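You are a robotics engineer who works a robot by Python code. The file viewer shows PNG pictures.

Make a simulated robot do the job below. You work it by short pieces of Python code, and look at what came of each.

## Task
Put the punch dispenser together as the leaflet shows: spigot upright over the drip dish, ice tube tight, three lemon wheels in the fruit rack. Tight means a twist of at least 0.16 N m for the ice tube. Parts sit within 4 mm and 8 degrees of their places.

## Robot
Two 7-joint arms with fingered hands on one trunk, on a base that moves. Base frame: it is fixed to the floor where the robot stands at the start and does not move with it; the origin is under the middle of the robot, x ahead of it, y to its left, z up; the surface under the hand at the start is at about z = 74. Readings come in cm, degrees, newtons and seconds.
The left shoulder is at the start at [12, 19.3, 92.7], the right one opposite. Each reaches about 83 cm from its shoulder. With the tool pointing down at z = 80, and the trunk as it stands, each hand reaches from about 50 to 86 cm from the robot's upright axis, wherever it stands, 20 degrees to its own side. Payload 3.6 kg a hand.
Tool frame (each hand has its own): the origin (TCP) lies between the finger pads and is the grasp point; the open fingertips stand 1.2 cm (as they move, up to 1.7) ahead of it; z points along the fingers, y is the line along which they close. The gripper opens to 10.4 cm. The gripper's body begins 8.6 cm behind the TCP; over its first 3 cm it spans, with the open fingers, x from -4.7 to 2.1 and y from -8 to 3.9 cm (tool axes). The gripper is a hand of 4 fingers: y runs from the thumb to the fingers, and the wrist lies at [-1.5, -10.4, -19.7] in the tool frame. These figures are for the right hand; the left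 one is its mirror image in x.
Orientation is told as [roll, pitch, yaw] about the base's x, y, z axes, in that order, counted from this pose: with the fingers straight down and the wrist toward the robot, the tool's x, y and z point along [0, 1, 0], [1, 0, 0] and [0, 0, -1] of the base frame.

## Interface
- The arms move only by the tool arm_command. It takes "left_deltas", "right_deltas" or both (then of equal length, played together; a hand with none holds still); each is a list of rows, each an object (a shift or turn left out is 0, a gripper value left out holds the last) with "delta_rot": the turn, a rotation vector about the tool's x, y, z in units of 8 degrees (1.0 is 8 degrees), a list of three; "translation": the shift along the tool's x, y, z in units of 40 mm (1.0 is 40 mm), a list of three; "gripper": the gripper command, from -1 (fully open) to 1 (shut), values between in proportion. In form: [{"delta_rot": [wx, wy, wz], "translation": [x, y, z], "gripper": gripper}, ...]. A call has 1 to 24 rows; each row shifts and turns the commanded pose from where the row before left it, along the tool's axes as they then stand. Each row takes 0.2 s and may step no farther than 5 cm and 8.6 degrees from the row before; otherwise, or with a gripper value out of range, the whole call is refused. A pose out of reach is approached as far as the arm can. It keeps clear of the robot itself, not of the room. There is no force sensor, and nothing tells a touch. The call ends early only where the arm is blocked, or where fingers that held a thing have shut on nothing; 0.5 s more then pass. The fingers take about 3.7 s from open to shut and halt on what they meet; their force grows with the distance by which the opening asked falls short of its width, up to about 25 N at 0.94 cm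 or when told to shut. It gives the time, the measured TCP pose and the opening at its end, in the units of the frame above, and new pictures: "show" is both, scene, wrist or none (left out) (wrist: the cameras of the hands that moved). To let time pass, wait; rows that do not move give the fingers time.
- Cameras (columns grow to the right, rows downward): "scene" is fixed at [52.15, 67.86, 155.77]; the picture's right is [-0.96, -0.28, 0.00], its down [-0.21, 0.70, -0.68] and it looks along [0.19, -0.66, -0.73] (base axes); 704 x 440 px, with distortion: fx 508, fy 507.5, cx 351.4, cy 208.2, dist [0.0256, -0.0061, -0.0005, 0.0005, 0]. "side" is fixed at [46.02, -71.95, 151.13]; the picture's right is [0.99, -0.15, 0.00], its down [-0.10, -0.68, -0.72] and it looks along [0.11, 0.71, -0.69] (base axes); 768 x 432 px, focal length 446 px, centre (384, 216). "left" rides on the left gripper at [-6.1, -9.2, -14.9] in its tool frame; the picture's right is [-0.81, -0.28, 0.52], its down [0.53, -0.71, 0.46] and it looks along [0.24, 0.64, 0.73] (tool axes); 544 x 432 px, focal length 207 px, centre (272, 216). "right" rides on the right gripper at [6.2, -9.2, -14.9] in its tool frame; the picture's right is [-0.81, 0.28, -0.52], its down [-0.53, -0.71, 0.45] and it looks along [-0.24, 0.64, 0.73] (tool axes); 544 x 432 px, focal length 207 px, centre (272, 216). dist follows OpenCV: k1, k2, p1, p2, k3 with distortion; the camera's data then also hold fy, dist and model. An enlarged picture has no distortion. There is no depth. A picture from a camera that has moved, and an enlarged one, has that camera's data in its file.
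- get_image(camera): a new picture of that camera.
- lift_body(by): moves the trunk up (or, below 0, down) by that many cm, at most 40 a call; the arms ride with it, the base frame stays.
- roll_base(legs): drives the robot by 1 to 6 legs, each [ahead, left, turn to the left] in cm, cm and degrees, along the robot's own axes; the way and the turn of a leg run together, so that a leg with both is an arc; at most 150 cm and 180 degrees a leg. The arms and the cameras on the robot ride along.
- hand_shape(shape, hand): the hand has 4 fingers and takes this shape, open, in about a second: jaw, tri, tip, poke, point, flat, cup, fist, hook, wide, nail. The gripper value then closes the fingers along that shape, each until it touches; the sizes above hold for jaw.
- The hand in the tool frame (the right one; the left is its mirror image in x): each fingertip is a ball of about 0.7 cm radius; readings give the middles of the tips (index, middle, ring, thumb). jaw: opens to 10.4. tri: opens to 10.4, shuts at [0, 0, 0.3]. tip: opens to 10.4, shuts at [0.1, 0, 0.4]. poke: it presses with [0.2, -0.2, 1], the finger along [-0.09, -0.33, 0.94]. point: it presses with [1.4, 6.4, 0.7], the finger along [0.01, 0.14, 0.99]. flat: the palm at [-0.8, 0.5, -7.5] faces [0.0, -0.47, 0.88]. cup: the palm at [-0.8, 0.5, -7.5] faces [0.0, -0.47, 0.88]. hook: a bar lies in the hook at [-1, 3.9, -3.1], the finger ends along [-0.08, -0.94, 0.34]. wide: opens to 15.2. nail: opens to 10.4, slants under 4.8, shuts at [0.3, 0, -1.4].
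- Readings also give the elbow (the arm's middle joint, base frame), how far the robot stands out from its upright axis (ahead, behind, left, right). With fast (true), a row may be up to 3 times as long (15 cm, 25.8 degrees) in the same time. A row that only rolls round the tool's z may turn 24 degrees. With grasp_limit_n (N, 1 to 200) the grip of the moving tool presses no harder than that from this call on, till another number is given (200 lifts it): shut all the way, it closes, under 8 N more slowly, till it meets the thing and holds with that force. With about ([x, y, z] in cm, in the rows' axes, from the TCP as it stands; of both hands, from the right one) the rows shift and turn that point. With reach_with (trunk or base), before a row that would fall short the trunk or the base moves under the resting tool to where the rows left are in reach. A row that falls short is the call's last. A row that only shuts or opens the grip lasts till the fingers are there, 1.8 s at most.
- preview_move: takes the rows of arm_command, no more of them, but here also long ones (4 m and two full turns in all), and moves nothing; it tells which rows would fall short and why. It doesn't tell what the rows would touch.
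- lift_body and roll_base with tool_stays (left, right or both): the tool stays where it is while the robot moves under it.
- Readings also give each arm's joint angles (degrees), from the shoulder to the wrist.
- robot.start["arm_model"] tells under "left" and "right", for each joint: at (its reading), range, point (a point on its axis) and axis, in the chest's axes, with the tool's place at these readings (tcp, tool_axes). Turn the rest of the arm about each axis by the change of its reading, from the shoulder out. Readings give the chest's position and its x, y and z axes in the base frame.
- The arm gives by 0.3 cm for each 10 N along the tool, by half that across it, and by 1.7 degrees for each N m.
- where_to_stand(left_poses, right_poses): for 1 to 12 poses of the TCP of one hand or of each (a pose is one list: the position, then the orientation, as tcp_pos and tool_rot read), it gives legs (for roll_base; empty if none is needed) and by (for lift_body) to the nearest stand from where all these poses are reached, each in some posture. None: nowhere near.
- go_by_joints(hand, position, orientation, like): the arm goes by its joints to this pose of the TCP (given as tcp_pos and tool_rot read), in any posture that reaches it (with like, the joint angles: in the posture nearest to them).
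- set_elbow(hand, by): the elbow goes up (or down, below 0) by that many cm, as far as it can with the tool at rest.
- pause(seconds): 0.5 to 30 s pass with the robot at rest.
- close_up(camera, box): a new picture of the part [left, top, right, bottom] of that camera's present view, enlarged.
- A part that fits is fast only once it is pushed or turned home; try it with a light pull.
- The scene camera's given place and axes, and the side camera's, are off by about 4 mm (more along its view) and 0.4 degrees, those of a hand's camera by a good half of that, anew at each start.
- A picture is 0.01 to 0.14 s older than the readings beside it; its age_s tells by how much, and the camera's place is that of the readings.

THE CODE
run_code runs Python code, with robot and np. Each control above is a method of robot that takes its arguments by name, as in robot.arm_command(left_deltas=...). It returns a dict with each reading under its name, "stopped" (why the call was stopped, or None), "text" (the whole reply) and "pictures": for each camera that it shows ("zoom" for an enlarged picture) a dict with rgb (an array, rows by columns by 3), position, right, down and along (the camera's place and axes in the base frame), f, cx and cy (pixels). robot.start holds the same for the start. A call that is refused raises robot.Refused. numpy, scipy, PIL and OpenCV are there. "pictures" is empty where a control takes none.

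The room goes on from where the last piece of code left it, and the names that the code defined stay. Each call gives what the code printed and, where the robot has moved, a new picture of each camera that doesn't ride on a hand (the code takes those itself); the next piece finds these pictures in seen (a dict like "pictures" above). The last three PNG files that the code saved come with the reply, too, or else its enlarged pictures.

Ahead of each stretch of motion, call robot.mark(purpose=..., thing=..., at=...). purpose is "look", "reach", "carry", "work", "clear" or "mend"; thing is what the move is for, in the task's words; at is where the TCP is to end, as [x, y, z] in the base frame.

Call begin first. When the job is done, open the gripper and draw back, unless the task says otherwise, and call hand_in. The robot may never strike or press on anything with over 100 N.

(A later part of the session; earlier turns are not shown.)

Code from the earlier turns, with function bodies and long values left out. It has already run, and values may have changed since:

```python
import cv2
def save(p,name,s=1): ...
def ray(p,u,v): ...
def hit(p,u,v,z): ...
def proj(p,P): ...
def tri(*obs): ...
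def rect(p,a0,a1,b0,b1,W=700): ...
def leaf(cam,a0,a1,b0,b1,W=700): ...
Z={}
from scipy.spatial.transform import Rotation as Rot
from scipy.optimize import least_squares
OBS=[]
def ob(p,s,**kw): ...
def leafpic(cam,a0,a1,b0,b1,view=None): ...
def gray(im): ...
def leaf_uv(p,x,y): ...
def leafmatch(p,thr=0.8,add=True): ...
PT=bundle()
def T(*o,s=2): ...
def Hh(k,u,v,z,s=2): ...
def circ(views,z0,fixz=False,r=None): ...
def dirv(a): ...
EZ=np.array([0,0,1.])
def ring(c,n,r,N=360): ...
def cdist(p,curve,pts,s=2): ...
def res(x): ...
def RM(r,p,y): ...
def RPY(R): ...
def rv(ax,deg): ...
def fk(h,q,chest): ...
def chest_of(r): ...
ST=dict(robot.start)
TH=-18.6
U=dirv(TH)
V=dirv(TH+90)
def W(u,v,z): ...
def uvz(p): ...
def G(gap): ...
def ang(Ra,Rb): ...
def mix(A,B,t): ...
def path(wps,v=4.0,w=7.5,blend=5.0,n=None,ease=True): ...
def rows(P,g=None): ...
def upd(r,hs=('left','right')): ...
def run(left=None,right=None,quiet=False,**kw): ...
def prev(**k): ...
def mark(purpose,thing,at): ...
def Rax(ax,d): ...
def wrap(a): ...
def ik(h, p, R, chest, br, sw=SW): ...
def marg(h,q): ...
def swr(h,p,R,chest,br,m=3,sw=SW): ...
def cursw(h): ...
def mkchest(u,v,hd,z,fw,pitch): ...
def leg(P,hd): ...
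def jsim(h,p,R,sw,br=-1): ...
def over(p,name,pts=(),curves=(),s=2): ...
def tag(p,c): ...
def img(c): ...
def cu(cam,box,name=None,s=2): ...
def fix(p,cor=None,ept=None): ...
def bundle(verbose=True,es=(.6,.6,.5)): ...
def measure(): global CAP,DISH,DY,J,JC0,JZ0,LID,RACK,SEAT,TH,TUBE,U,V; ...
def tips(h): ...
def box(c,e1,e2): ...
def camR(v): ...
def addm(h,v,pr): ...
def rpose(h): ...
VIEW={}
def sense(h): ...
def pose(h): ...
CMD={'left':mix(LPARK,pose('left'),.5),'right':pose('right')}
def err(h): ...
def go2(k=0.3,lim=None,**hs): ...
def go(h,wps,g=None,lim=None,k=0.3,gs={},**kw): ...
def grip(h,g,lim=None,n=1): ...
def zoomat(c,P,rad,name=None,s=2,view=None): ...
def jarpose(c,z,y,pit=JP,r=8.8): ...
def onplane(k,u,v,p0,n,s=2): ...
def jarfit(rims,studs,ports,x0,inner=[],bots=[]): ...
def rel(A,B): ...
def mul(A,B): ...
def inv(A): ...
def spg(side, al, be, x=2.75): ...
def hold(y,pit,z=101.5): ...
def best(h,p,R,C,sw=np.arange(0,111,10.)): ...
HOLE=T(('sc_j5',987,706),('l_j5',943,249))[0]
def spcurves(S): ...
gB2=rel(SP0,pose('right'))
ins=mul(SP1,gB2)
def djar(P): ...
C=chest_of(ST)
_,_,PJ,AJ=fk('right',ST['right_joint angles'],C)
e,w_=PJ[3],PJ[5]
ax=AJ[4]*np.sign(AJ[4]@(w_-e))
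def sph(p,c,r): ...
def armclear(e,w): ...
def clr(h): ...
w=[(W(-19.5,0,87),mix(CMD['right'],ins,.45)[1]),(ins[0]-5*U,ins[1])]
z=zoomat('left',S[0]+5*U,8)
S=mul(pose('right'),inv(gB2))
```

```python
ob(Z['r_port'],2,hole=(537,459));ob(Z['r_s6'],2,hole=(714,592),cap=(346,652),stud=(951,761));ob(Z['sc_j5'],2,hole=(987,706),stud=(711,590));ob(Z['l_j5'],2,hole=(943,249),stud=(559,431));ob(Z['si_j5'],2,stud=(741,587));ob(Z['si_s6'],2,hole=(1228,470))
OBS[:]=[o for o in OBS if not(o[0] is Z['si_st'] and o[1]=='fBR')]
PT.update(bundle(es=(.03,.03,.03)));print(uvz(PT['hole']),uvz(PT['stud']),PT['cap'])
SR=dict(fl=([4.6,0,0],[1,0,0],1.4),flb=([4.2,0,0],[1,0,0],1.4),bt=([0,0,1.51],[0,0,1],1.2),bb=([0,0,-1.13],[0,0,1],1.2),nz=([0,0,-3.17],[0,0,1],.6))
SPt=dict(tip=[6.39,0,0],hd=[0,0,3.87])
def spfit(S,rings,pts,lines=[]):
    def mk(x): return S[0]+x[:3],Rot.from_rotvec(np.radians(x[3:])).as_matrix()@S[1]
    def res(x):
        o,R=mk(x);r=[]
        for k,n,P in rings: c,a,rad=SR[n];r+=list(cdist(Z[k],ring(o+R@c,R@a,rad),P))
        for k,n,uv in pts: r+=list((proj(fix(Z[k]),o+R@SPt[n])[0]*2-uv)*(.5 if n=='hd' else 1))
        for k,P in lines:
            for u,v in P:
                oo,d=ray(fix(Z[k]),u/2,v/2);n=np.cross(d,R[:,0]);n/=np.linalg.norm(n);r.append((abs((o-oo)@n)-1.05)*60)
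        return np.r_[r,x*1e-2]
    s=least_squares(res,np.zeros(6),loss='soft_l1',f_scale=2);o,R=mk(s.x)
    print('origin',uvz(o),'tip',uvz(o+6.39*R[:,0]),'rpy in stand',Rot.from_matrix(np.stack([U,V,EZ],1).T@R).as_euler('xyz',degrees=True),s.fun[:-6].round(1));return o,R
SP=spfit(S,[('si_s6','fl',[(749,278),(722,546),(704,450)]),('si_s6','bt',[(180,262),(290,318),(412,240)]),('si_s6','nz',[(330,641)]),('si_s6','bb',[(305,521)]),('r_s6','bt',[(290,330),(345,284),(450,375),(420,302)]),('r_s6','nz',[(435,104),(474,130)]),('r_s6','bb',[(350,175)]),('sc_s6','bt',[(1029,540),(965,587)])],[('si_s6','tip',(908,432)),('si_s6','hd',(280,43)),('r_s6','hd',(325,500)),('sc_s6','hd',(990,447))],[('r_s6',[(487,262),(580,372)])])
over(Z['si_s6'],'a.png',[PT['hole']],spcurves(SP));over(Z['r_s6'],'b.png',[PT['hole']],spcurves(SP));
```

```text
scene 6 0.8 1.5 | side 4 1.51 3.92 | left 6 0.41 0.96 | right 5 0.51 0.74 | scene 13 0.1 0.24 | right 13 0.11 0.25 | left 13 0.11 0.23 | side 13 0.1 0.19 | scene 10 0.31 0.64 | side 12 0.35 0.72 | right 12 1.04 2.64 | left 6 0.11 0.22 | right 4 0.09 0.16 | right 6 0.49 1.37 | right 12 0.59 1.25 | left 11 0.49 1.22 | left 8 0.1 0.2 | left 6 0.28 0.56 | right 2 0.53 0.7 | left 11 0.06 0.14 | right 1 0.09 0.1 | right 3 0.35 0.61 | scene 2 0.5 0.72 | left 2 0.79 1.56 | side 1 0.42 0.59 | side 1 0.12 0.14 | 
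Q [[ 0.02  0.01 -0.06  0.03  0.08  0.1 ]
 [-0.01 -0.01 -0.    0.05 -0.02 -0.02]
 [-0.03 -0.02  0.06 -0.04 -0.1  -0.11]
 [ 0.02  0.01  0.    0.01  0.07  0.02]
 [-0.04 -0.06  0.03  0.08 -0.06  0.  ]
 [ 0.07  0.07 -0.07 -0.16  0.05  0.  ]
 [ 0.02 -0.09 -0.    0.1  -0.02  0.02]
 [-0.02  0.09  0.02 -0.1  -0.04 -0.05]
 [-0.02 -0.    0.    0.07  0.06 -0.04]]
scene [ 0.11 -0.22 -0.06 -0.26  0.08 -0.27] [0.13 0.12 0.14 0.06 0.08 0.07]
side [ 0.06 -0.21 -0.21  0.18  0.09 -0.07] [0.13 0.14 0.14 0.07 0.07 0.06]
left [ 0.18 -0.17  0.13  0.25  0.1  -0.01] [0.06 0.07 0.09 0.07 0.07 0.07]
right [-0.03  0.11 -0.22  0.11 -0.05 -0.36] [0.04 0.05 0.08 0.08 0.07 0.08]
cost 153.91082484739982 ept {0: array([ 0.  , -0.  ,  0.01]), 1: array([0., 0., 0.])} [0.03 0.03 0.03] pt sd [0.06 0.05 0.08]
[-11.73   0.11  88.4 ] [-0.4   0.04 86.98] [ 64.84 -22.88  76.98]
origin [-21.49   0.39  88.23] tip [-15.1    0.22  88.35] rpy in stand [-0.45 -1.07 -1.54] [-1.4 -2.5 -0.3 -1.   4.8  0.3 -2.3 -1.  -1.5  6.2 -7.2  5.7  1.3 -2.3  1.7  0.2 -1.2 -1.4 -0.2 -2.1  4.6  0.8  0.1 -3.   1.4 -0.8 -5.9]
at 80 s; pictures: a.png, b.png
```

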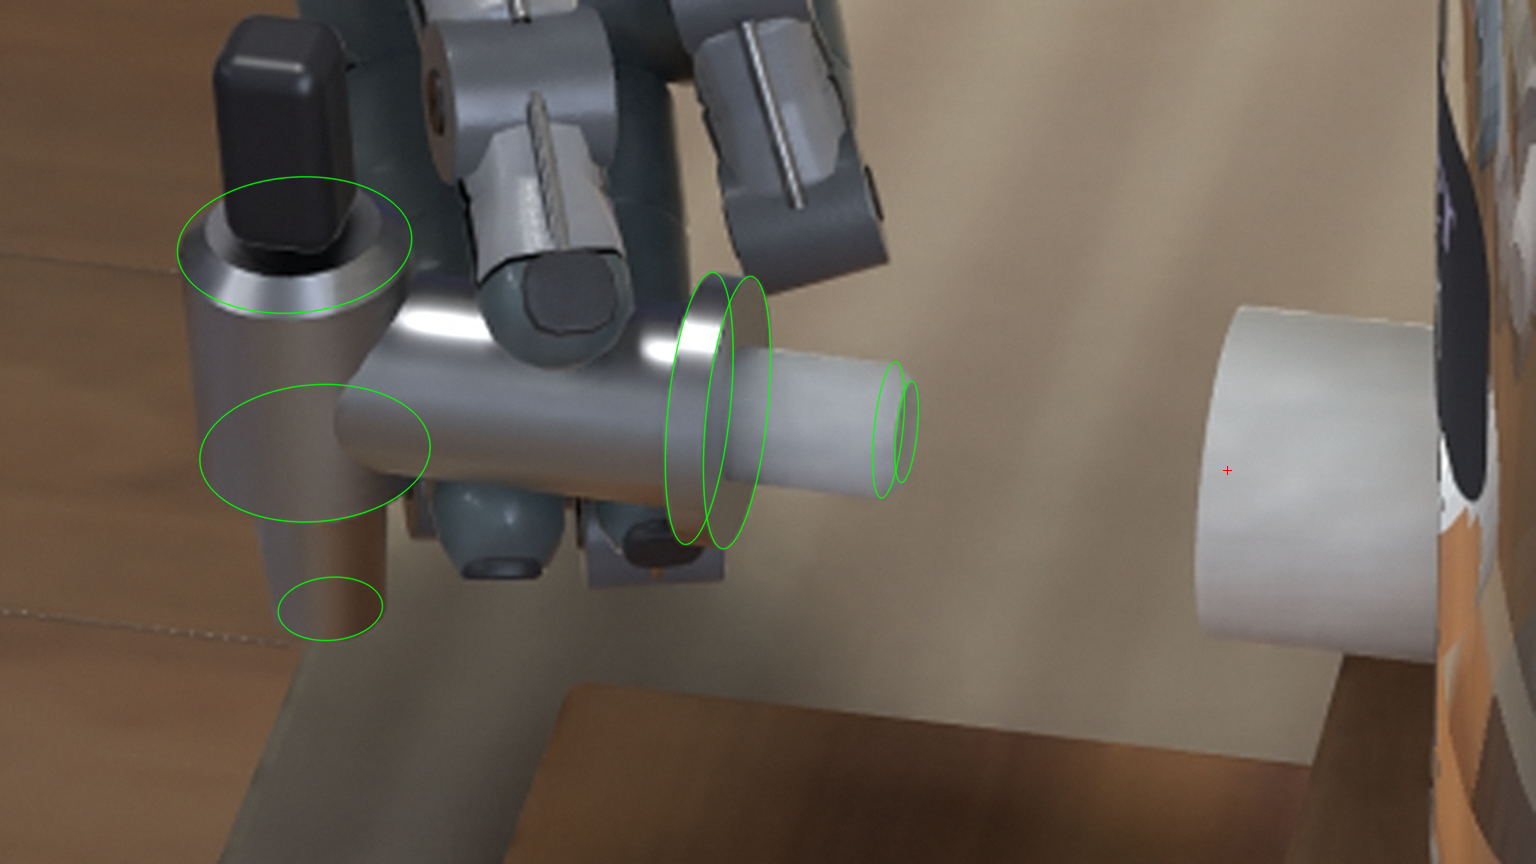

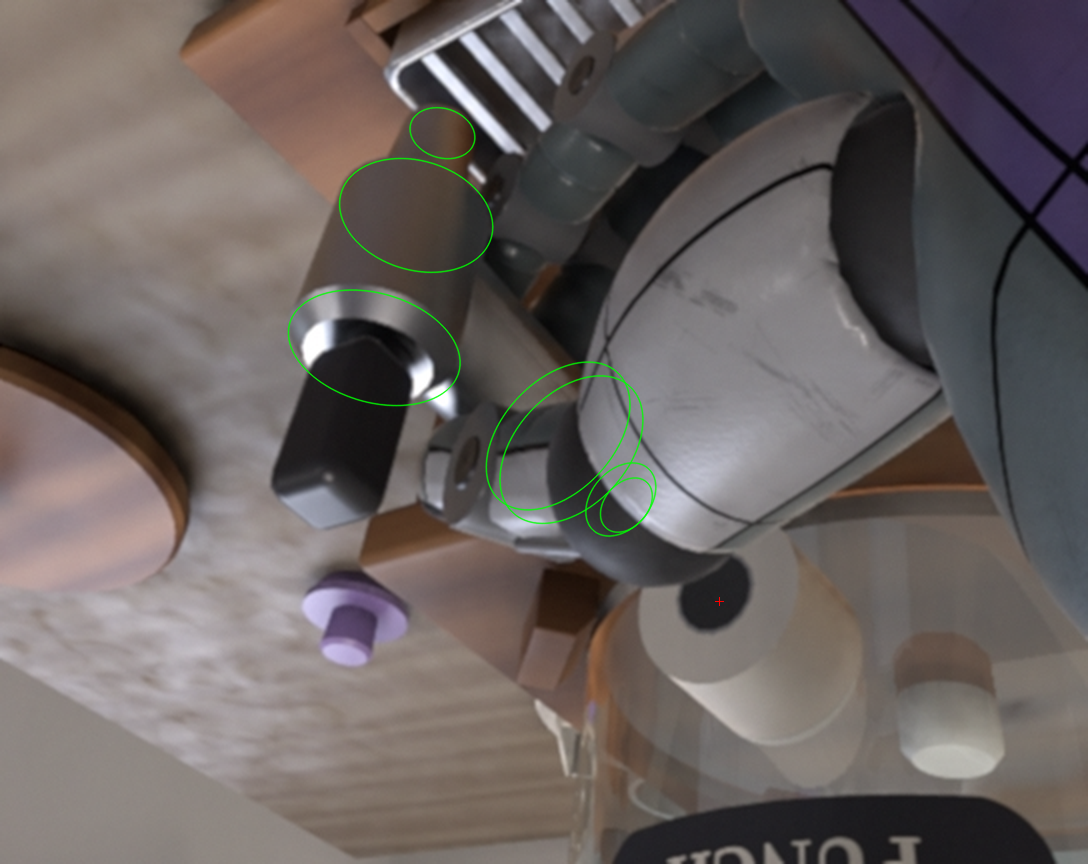

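```python
h2,e=T(('r_s6',714,592),('si_s6',1228,470));print(uvz(h2),e)
HOLE=0.4*PT['hole']+0.6*h2;JC=PT['stud']*[1,1,0]
PU=dirv(TH-0.3);RS=np.stack([PU,np.cross(EZ,PU),EZ],1)
gS=rel(SP,CMD['right'])
def spat(d): return mul((HOLE+(d-6.39)*PU,RS),gS)
Z['si_ref']=cu('side',[325,140,495,260])
mark('work','spigot',spat(1.8)[0])
P=path([CMD['right'],spat(-0.5)],v=1.2);P+=path([spat(-0.5),spat(0.9)],v=0.35,ease=False)[1:]
go2(right=dict(P=P),k=0,lim=25)
print(ST['right_fingertips'],clr('right'))
S=mul(pose('right'),inv(gS))
Z['si_s7']=zoomat('side',HOLE-1.5*U,4.5);over(Z['si_s7'],'a.png',[PT['hole']],spcurves(S))
Z['r_s7']=zoomat('right',HOLE-2*U,7);over(Z['r_s7'],'b.png',[PT['hole']],spcurves(S));
```

```text
[-11.8    0.11  88.32] [0.09, 0.09]
["right joints allow a turn about the tool's z of: [60.0, -70.0]"]
right [55.4  11.2  88.34] uvz [-14.59   0.31  88.34] [-15.98  79.84  76.13] gap 1.1 err [0.07 0.02 0.05] [-0.31 -0.19 -0.03] 
  q [89.8, -5.9, -117.1, 91.9, 72.6, -110.1, 9.6] elb [ -9.75  -7.2  114.26] rows 9 t 82.1
[[1.11, 1.22, 0.37], [-0.7, 1.33, 0.41], [-2.53, -0.42, -6.53], [0.12, -1.68, 0.41]] 1.4
at 82 s; pictures: scene, side, a.png, b.png
```

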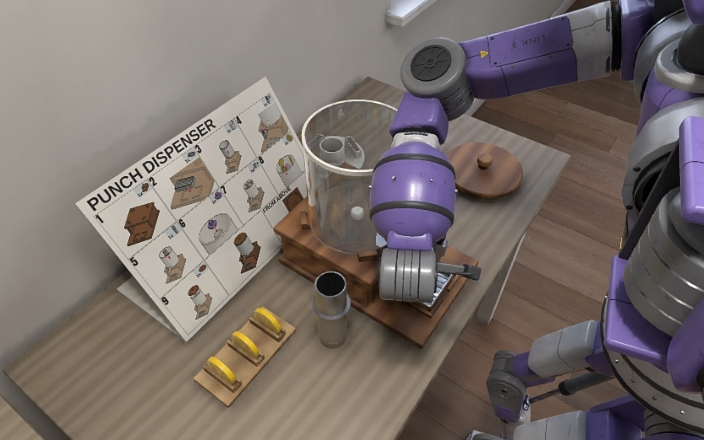

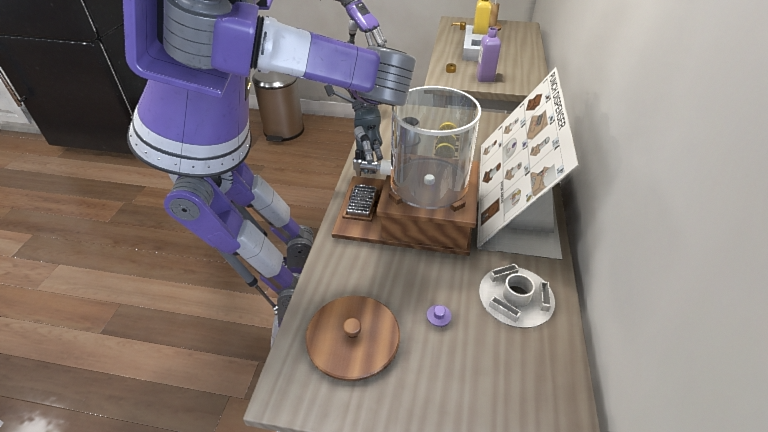

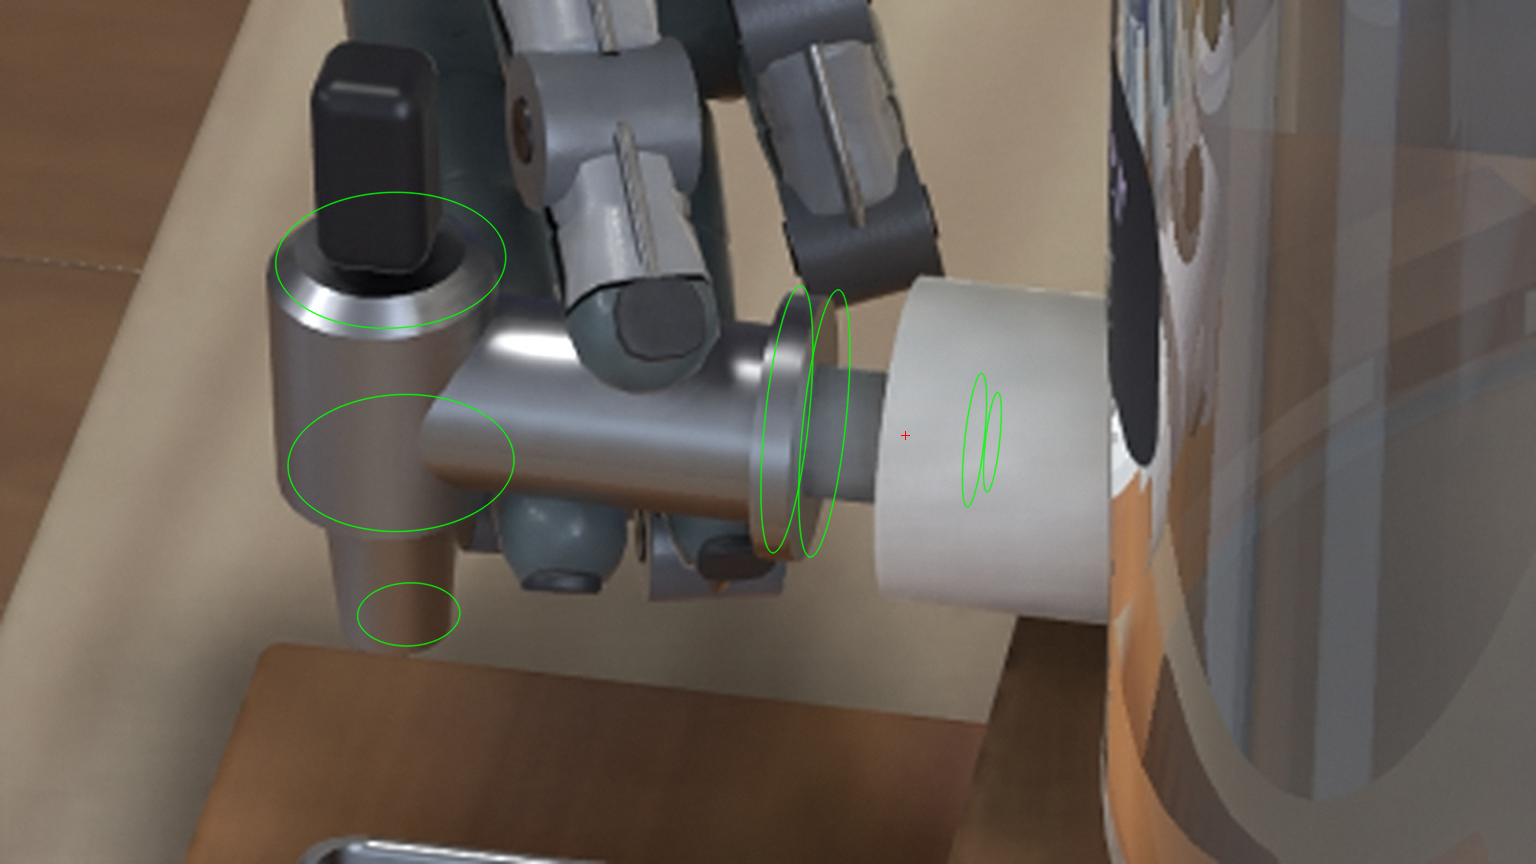

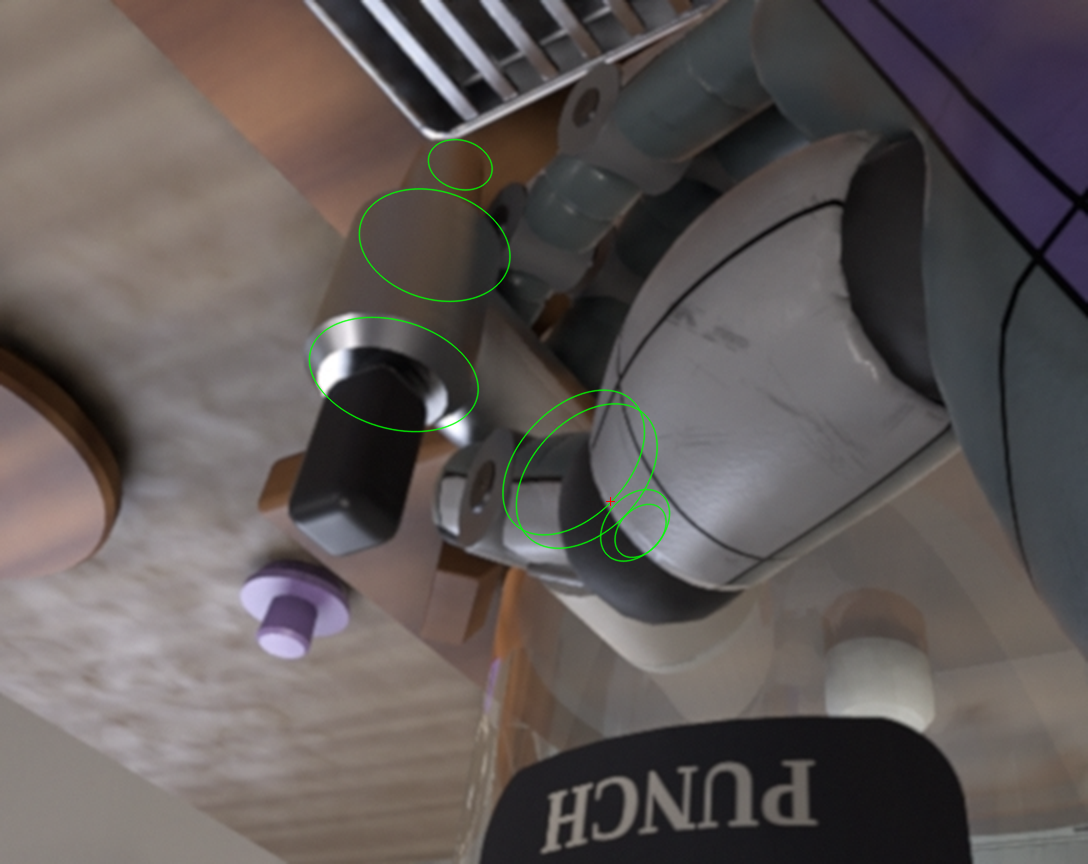

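```python
upd(robot.set_elbow(hand='right',by=4),['right']);sense('right');print(clr('right'),err('right'))
CMD['right']=mix(CMD['right'],pose('right'),.5)
c=CMD['right']
go2(right=dict(P=path([c,(c[0]+1.45*PU,c[1])],v=0.3,ease=False)),k=0)
print(ST['right_fingertips'],clr('right'))
def shift(a,b,boxes):
    out=[]
    for x0,y0,x1,y1 in boxes:
        A=cv2.cvtColor(a['rgb'],cv2.COLOR_RGB2GRAY).astype(np.float32);B=cv2.cvtColor(b['rgb'],cv2.COLOR_RGB2GRAY).astype(np.float32)
        m=cv2.matchTemplate(B[max(0,y0-14):y1+14,max(0,x0-14):x1+14],A[y0:y1,x0:x1],cv2.TM_CCOEFF_NORMED);_,mx,_,(i,j)=cv2.minMaxLoc(m);out.append((i-14,j-14,round(mx,2)))
    return out
def standshift(): print('stand/stud shift px (16 px = 1 cm)',shift(Z['si_ref'],cu('side',[325,140,495,260]),[(90,320,150,365),(570,285,630,330),(430,110,475,160)]))
standshift()
S=mul(pose('right'),inv(gS))
Z['si_s8']=zoomat('side',HOLE-1.5*U,4.5);over(Z['si_s8'],'a.png',[PT['hole']],spcurves(S));
```

```text
right [55.33, 11.3, 88.19] [-16.1, 79.8, 76.0] gap 1.11 q [98.5, -11.3, -126.3, 92.0, 82.9, -99.6, 12.0] elb [58.59, 5.31, 118.38]
2.8 (array([ 0.06,  0.02, -0.03]), array([-0.3 , -0.2 ,  0.04]))
["right joints allow a turn about the tool's z of: [60.0, -70.0]"]
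right [56.69 10.75 88.34] uvz [-13.23   0.29  88.34] [-14.7   79.78  77.35] gap 1.09 err [-0.05  0.03  0.06] [-0.05  0.12 -0.1 ] 
  q [93.3, -6.7, -120.1, 90.4, 75.7, -106.0, 8.0] elb [ -9.14  -6.49 115.67] rows 5 t 84.4
[[1.11, 1.22, 0.37], [-0.7, 1.33, 0.41], [-2.53, -0.42, -6.53], [0.26, -1.59, 0.29]] 0.9
stand/stud shift px (16 px = 1 cm) [(0, 0, 1.0), (0, 0, 1.0), (5, 1, 0.99)]
at 84 s; pictures: scene, side, a.png
```

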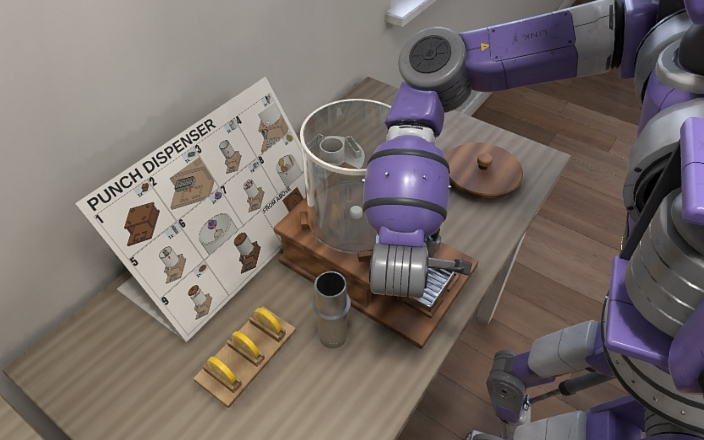

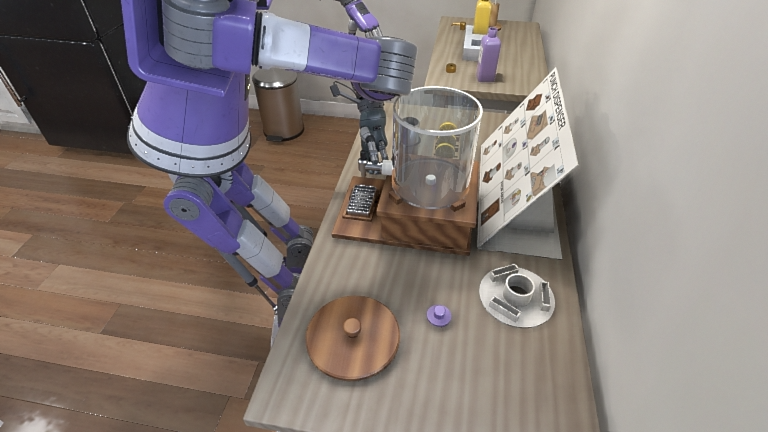

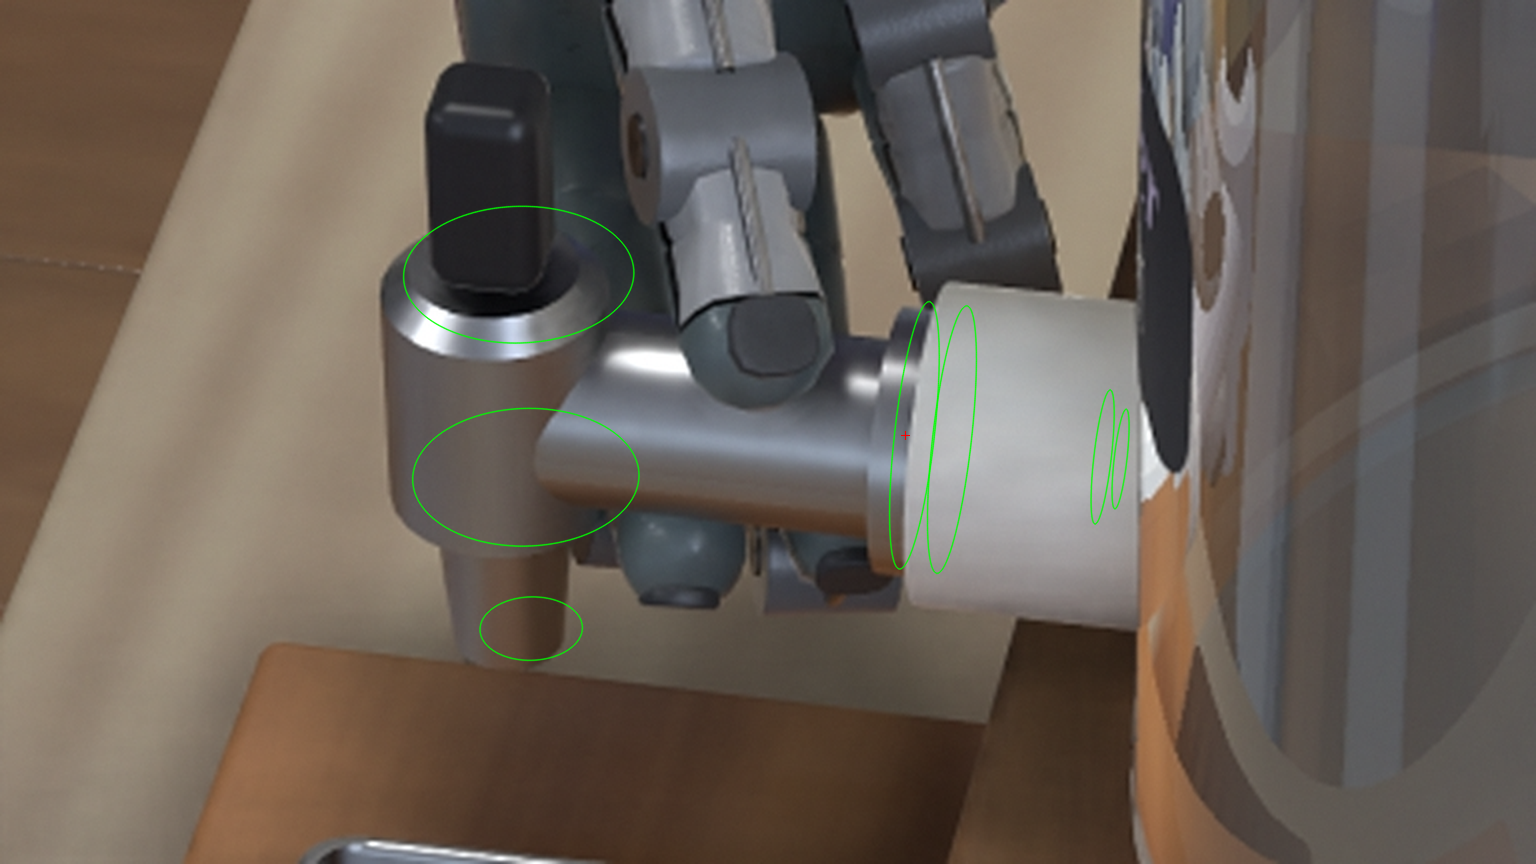

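```python
def clrq(h,q):
    _,_,PJ,AJ=fk(h,q,chest_of(ST));ax=AJ[4]*np.sign(AJ[4]@(PJ[5]-PJ[3]))
    s=np.array([0,5,7,10,13,15.5,18,22]);rad=np.array([4.6,4.6,5.8,6.3,5.7,4.4,3.7,4.5])
    P=np.vstack([ring(PJ[5]-a*ax,ax,r,36) for a,r in zip(s,rad)]+[ring(PJ[3]+a*AJ[3],AJ[3],4.7,36) for a in(-4.4,4.4)])
    return round(float(djar(P).min()),1)
def clr(h): return clrq(h,ST[h+'_joint angles'])
JC=JC+0.3*U
print(cursw('right')[0],clr('right'))
for s_ in(85,90,95,100,110,120): 
    q,e,_=ik('right',*pose('right'),chest_of(ST),-1,[s_]);print(s_,e[0,2].round(1),clrq('right',q[0]),marg('right',q[0]).round())
Z['l_s8']=zoomat('left',HOLE+8*EZ,16,'a.png');Z['si_s9']=zoomat('side',HOLE,2.0,'b.png')
```

```text
100.0 1.4
85 111.6 0.0 -2.0
90 113.0 0.3 2.0
95 114.4 0.9 5.0
100 115.9 1.3 9.0
110 118.7 2.4 13.0
120 121.3 3.3 8.0
at 84 s; pictures: a.png, b.png
```

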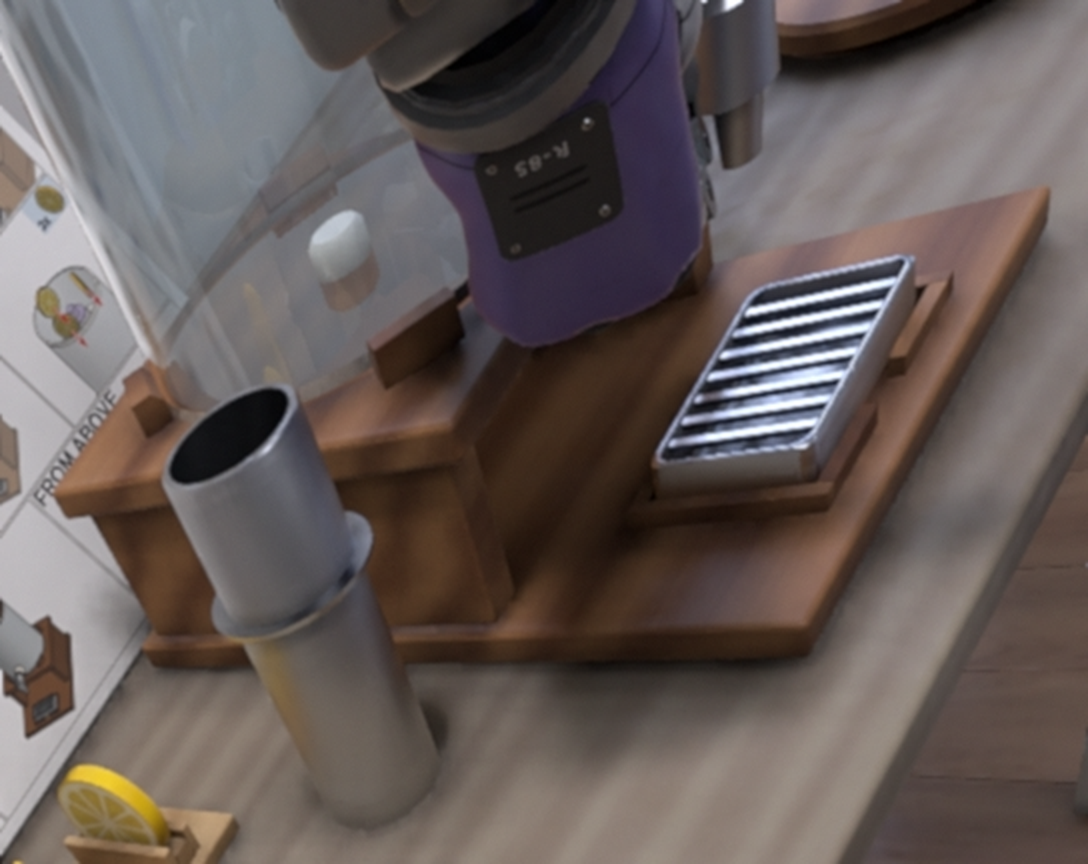

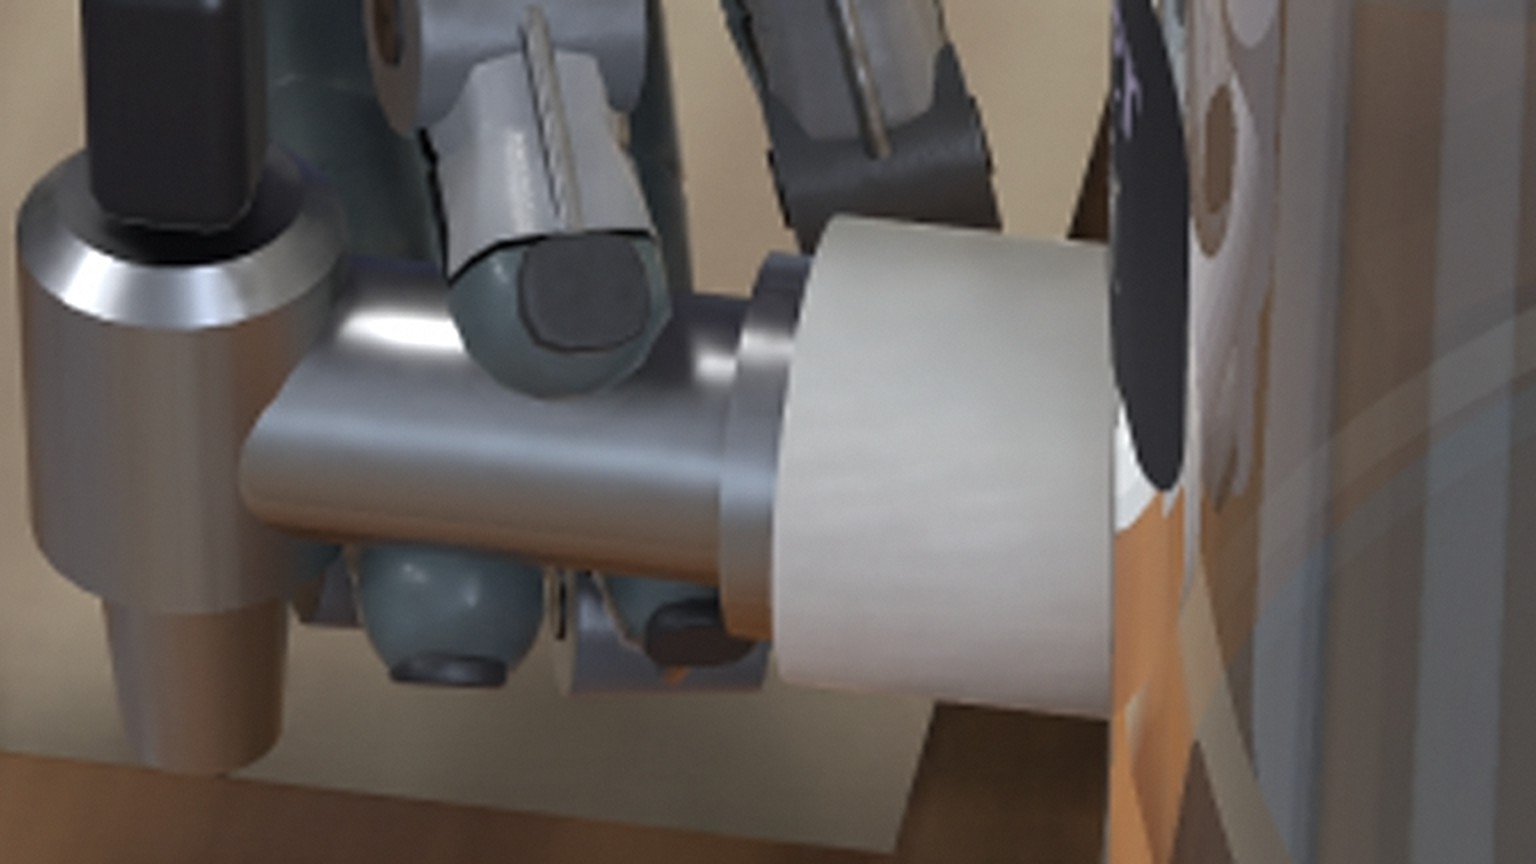

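```python
c=CMD['right']
go2(right=dict(P=[c,(c[0]+0.45*PU,c[1])]),k=0)
print(ST['right_fingertips'],clr('right'));standshift()
Z['si_s10']=zoomat('side',HOLE,2.0,'b.png')
print(shift(Z['si_s9'],Z['si_s10'],[(20,90,160,200),(400,95,540,140),(380,320,520,375)]))
```

```text
["right joints allow a turn about the tool's z of: [60.0, -70.0]"]
right [56.86 10.71 88.32] uvz [-13.05   0.31  88.32] [-13.16  79.67  78.85] gap 1.1 err [-0.3   0.13  0.05] [ 0.12  0.37 -0.1 ] 
  q [92.3, -5.8, -118.7, 90.1, 74.4, -107.1, 7.0] elb [ -9.56  -6.94 115.18] rows 1 t 85.0
[[1.11, 1.22, 0.37], [-0.7, 1.33, 0.41], [-2.53, -0.42, -6.53], [0.26, -1.59, 0.29]] 1.1
stand/stud shift px (16 px = 1 cm) [(0, 0, 1.0), (0, 0, 1.0), (7, 2, 0.99)]
[(10, 2, 1.0), (10, 3, 0.86), (3, 3, 0.94)]
at 85 s; pictures: scene, side, b.png
```

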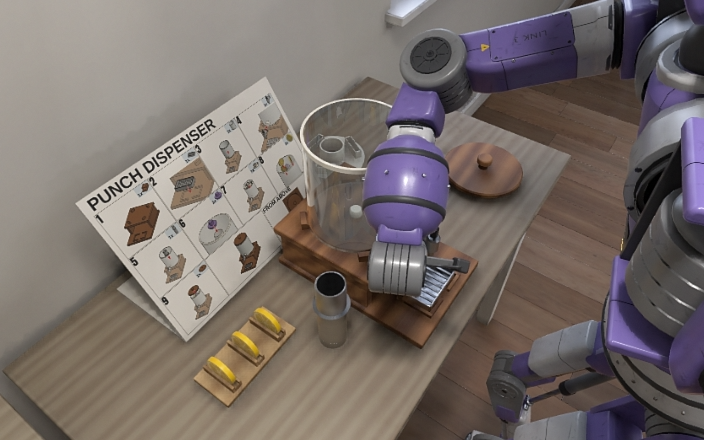

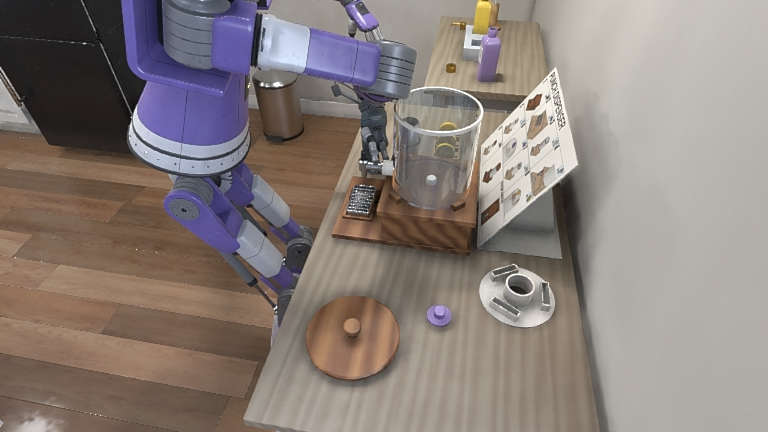

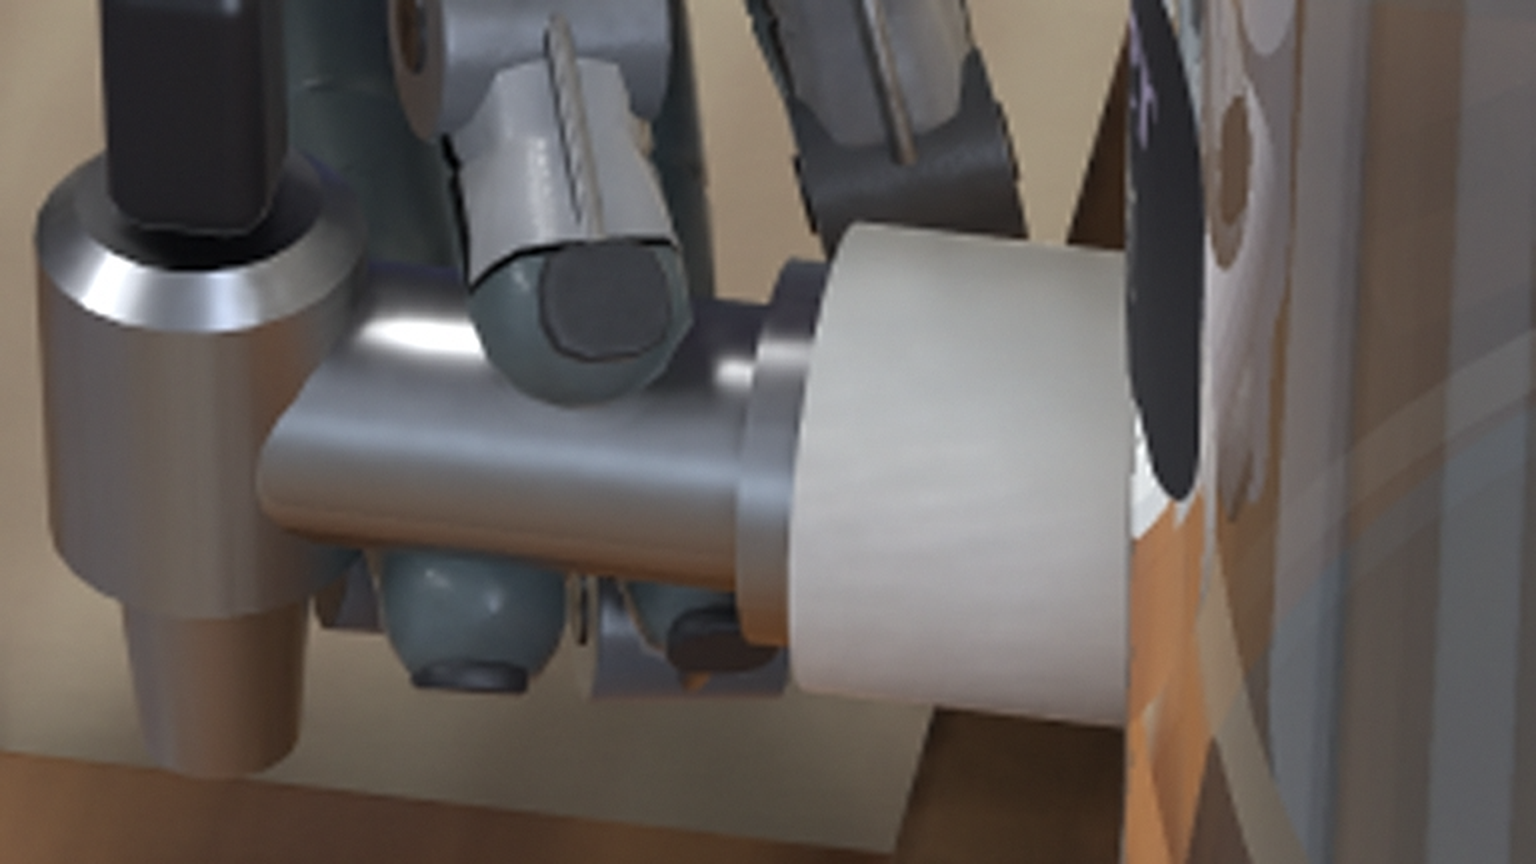

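```python
r=robot.get_image(camera='right');print(r.keys());print(r['text'][:400])
sense('right');print(err('right'),uvz(VIEW['right']['cp'][0]));standshift()
Z['si_s11']=zoomat('side',HOLE,2.0,'b.png')
print(shift(Z['si_s10'],Z['si_s11'],[(20,90,160,200),(400,95,540,140)]))
```

```text
dict_keys(['stopped', 'text', 'taken', 'pictures'])
taken
(array([-0.3 ,  0.13,  0.05]), array([ 0.11,  0.37, -0.1 ])) [-13.03   0.29  88.32]
stand/stud shift px (16 px = 1 cm) [(0, 0, 1.0), (0, 0, 1.0), (7, 2, 0.99)]
[(0, 0, 1.0), (0, 0, 1.0)]
at 85 s; pictures: b.png
```

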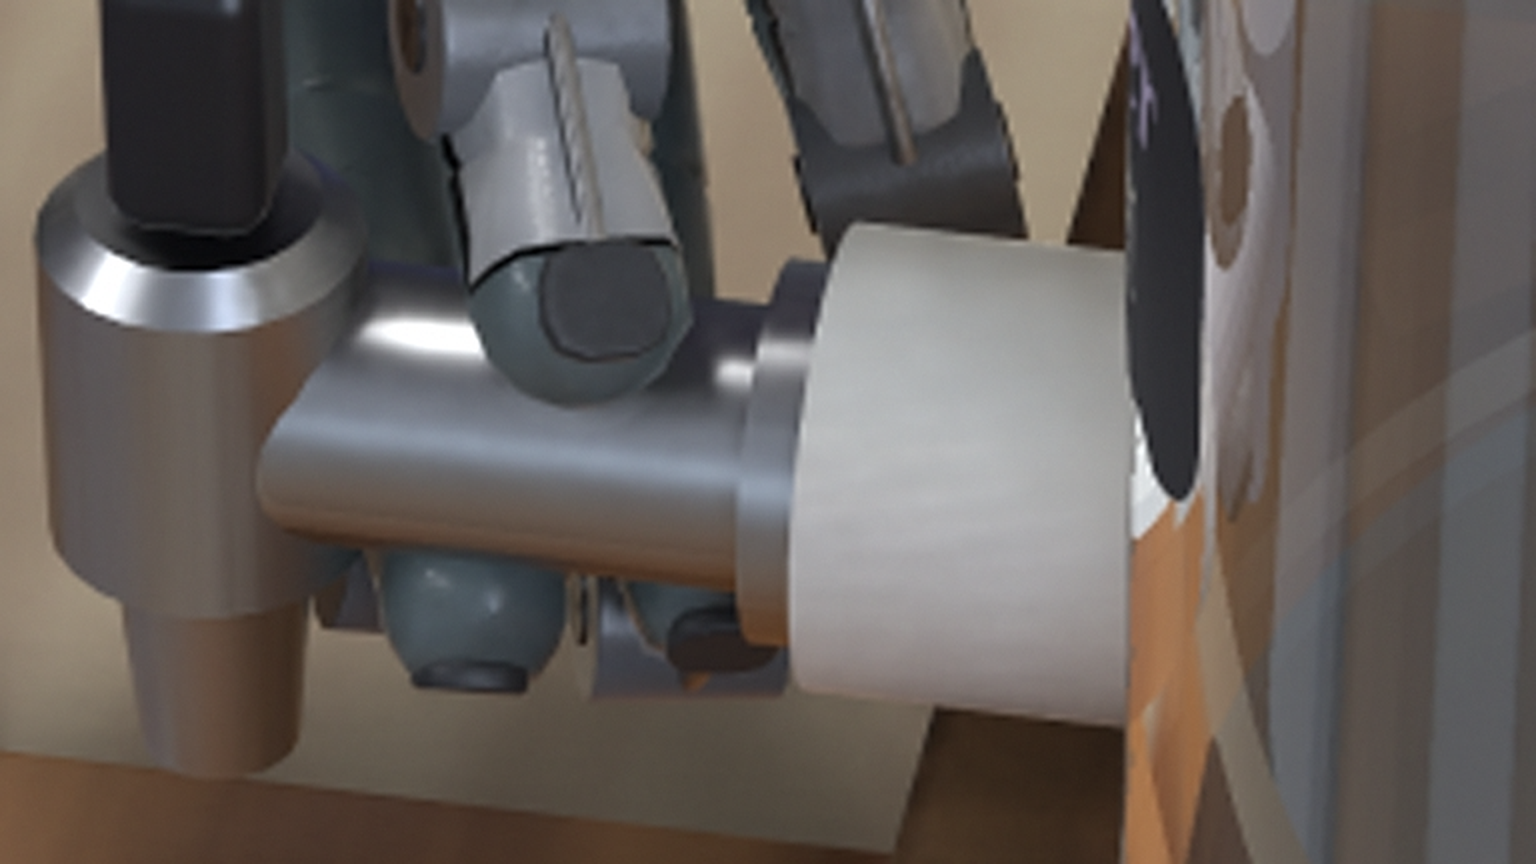

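```python
upd(robot.set_elbow(hand='right',by=4),[]);sense('right');print(clr('right'),err('right'),ST['right_fingertips']);standshift()
CMD['right']=pose('right');c=CMD['right']
go2(right=dict(P=[c,(c[0]+0.25*PU,c[1]),(c[0]+0.45*PU,c[1]),(c[0]+0.45*PU,c[1])]),k=0)
print(ST['right_fingertips'],clr('right'));standshift()
Z['si_s11']=zoomat('side',HOLE,2.0,'b.png')
print(shift(Z['si_s10'],Z['si_s11'],[(20,90,160,200),(400,95,540,140)]))
```

```text
2.4 (array([-0.3 ,  0.14,  0.04]), array([-0.02,  0.34, -0.13])) [[1.11, 1.22, 0.37], [-0.7, 1.33, 0.41], [-2.53, -0.42, -6.53], [0.26, -1.59, 0.29]]
stand/stud shift px (16 px = 1 cm) [(0, 0, 1.0), (0, 0, 1.0), (7, 2, 0.99)]
["right joints allow a turn about the tool's z of: [60.0, -70.0]"]
right [56.9  10.71 88.3 ] uvz [-13.02   0.32  88.3 ] [-10.55  79.83  81.29] gap 1.06 err [-0.39  0.13 -0.02] [ 0.06  0.52 -0.11] 
  q [98.4, -9.5, -125.5, 89.7, 82.1, -99.6, 7.9] elb [ -9.15  -4.94 118.1 ] rows 3 t 86.6
[[0.83, 1.21, 0.4], [-0.7, 1.33, 0.41], [-2.53, -0.42, -6.53], [0.29, -1.61, 0.28]] 2.1
stand/stud shift px (16 px = 1 cm) [(0, 0, 1.0), (0, 0, 1.0), (7, 2, 0.99)]
[(0, 0, 1.0), (2, 0, 0.96)]
at 87 s; pictures: scene, side, b.png
```

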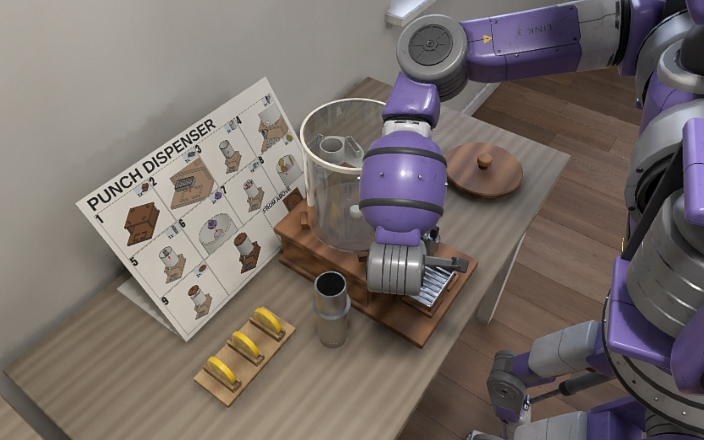

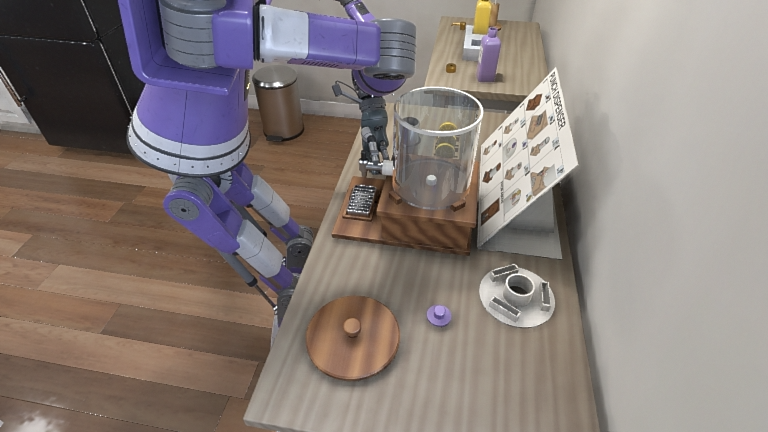

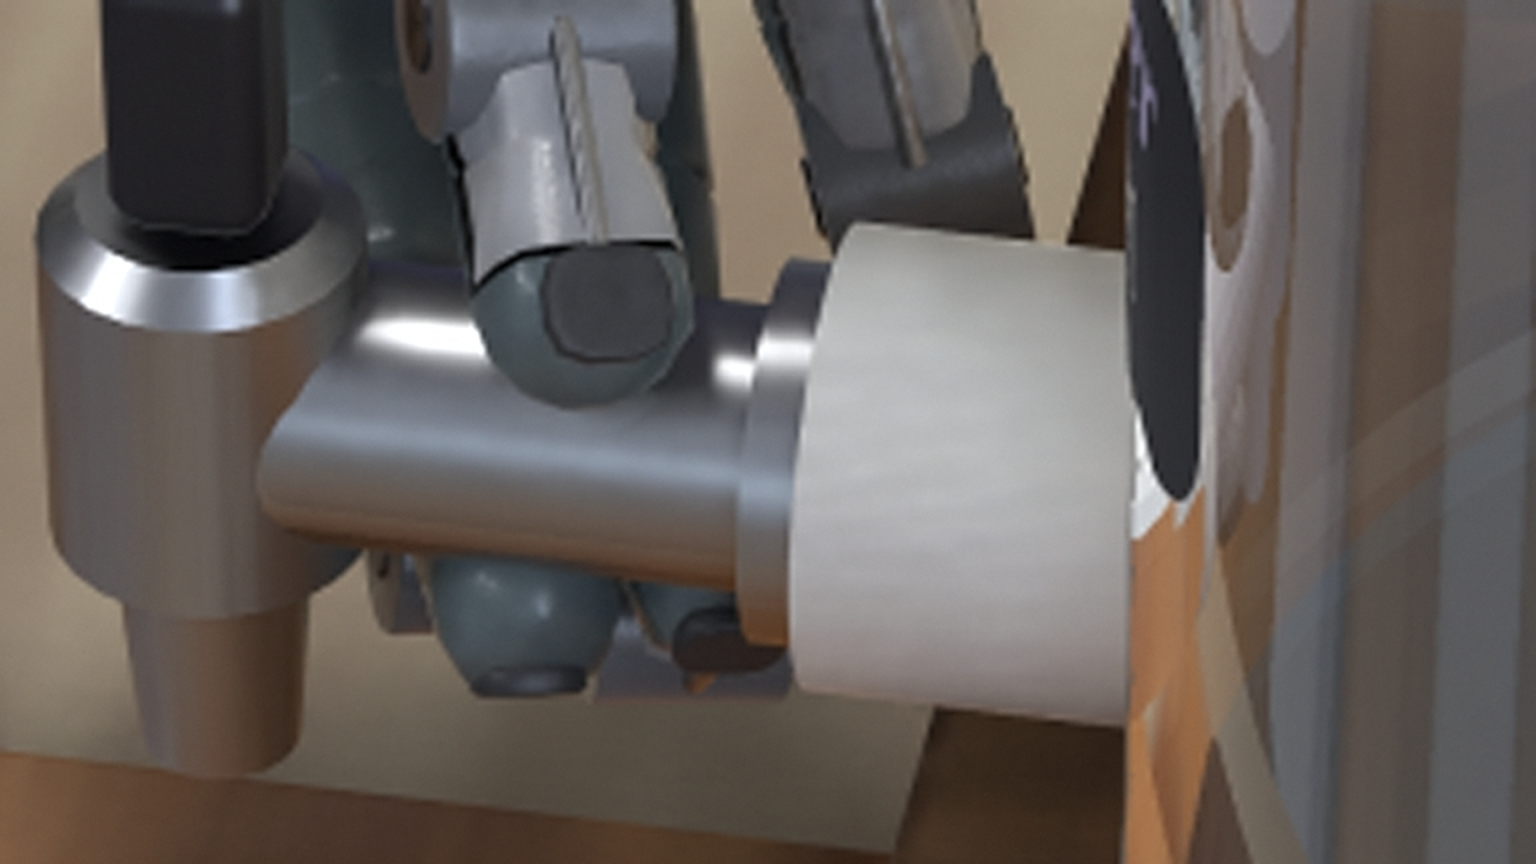

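```python
c=CMD['right']
go2(right=dict(P=[c]+[(c[0]-d*PU,c[1]) for d in(0.5,0.9,1.15,1.15)]),k=0)
print(ST['right_fingertips'],clr('right'));standshift()
Z['si_s12']=zoomat('side',HOLE,2.0,'b.png')
```

```text
["right joints allow a turn about the tool's z of: [60.0, -70.0]"]
right [56.76 10.63 88.33] uvz [-13.12   0.21  88.33] [-15.48  79.73  76.79] gap 1.07 err [ 0.57 -0.32  0.  ] [-0.01 -0.36  0.24] 
  q [94.9, -7.4, -121.8, 90.7, 77.4, -104.2, 8.6] elb [ -9.1   -5.98 116.71] rows 4 t 87.5
[[0.96, 1.18, 0.39], [-0.7, 1.33, 0.41], [-2.53, -0.42, -6.53], [0.22, -1.63, 0.33]] 1.6
stand/stud shift px (16 px = 1 cm) [(0, 0, 1.0), (0, 0, 1.0), (7, 2, 0.99)]
at 88 s; pictures: scene, side, b.png
```

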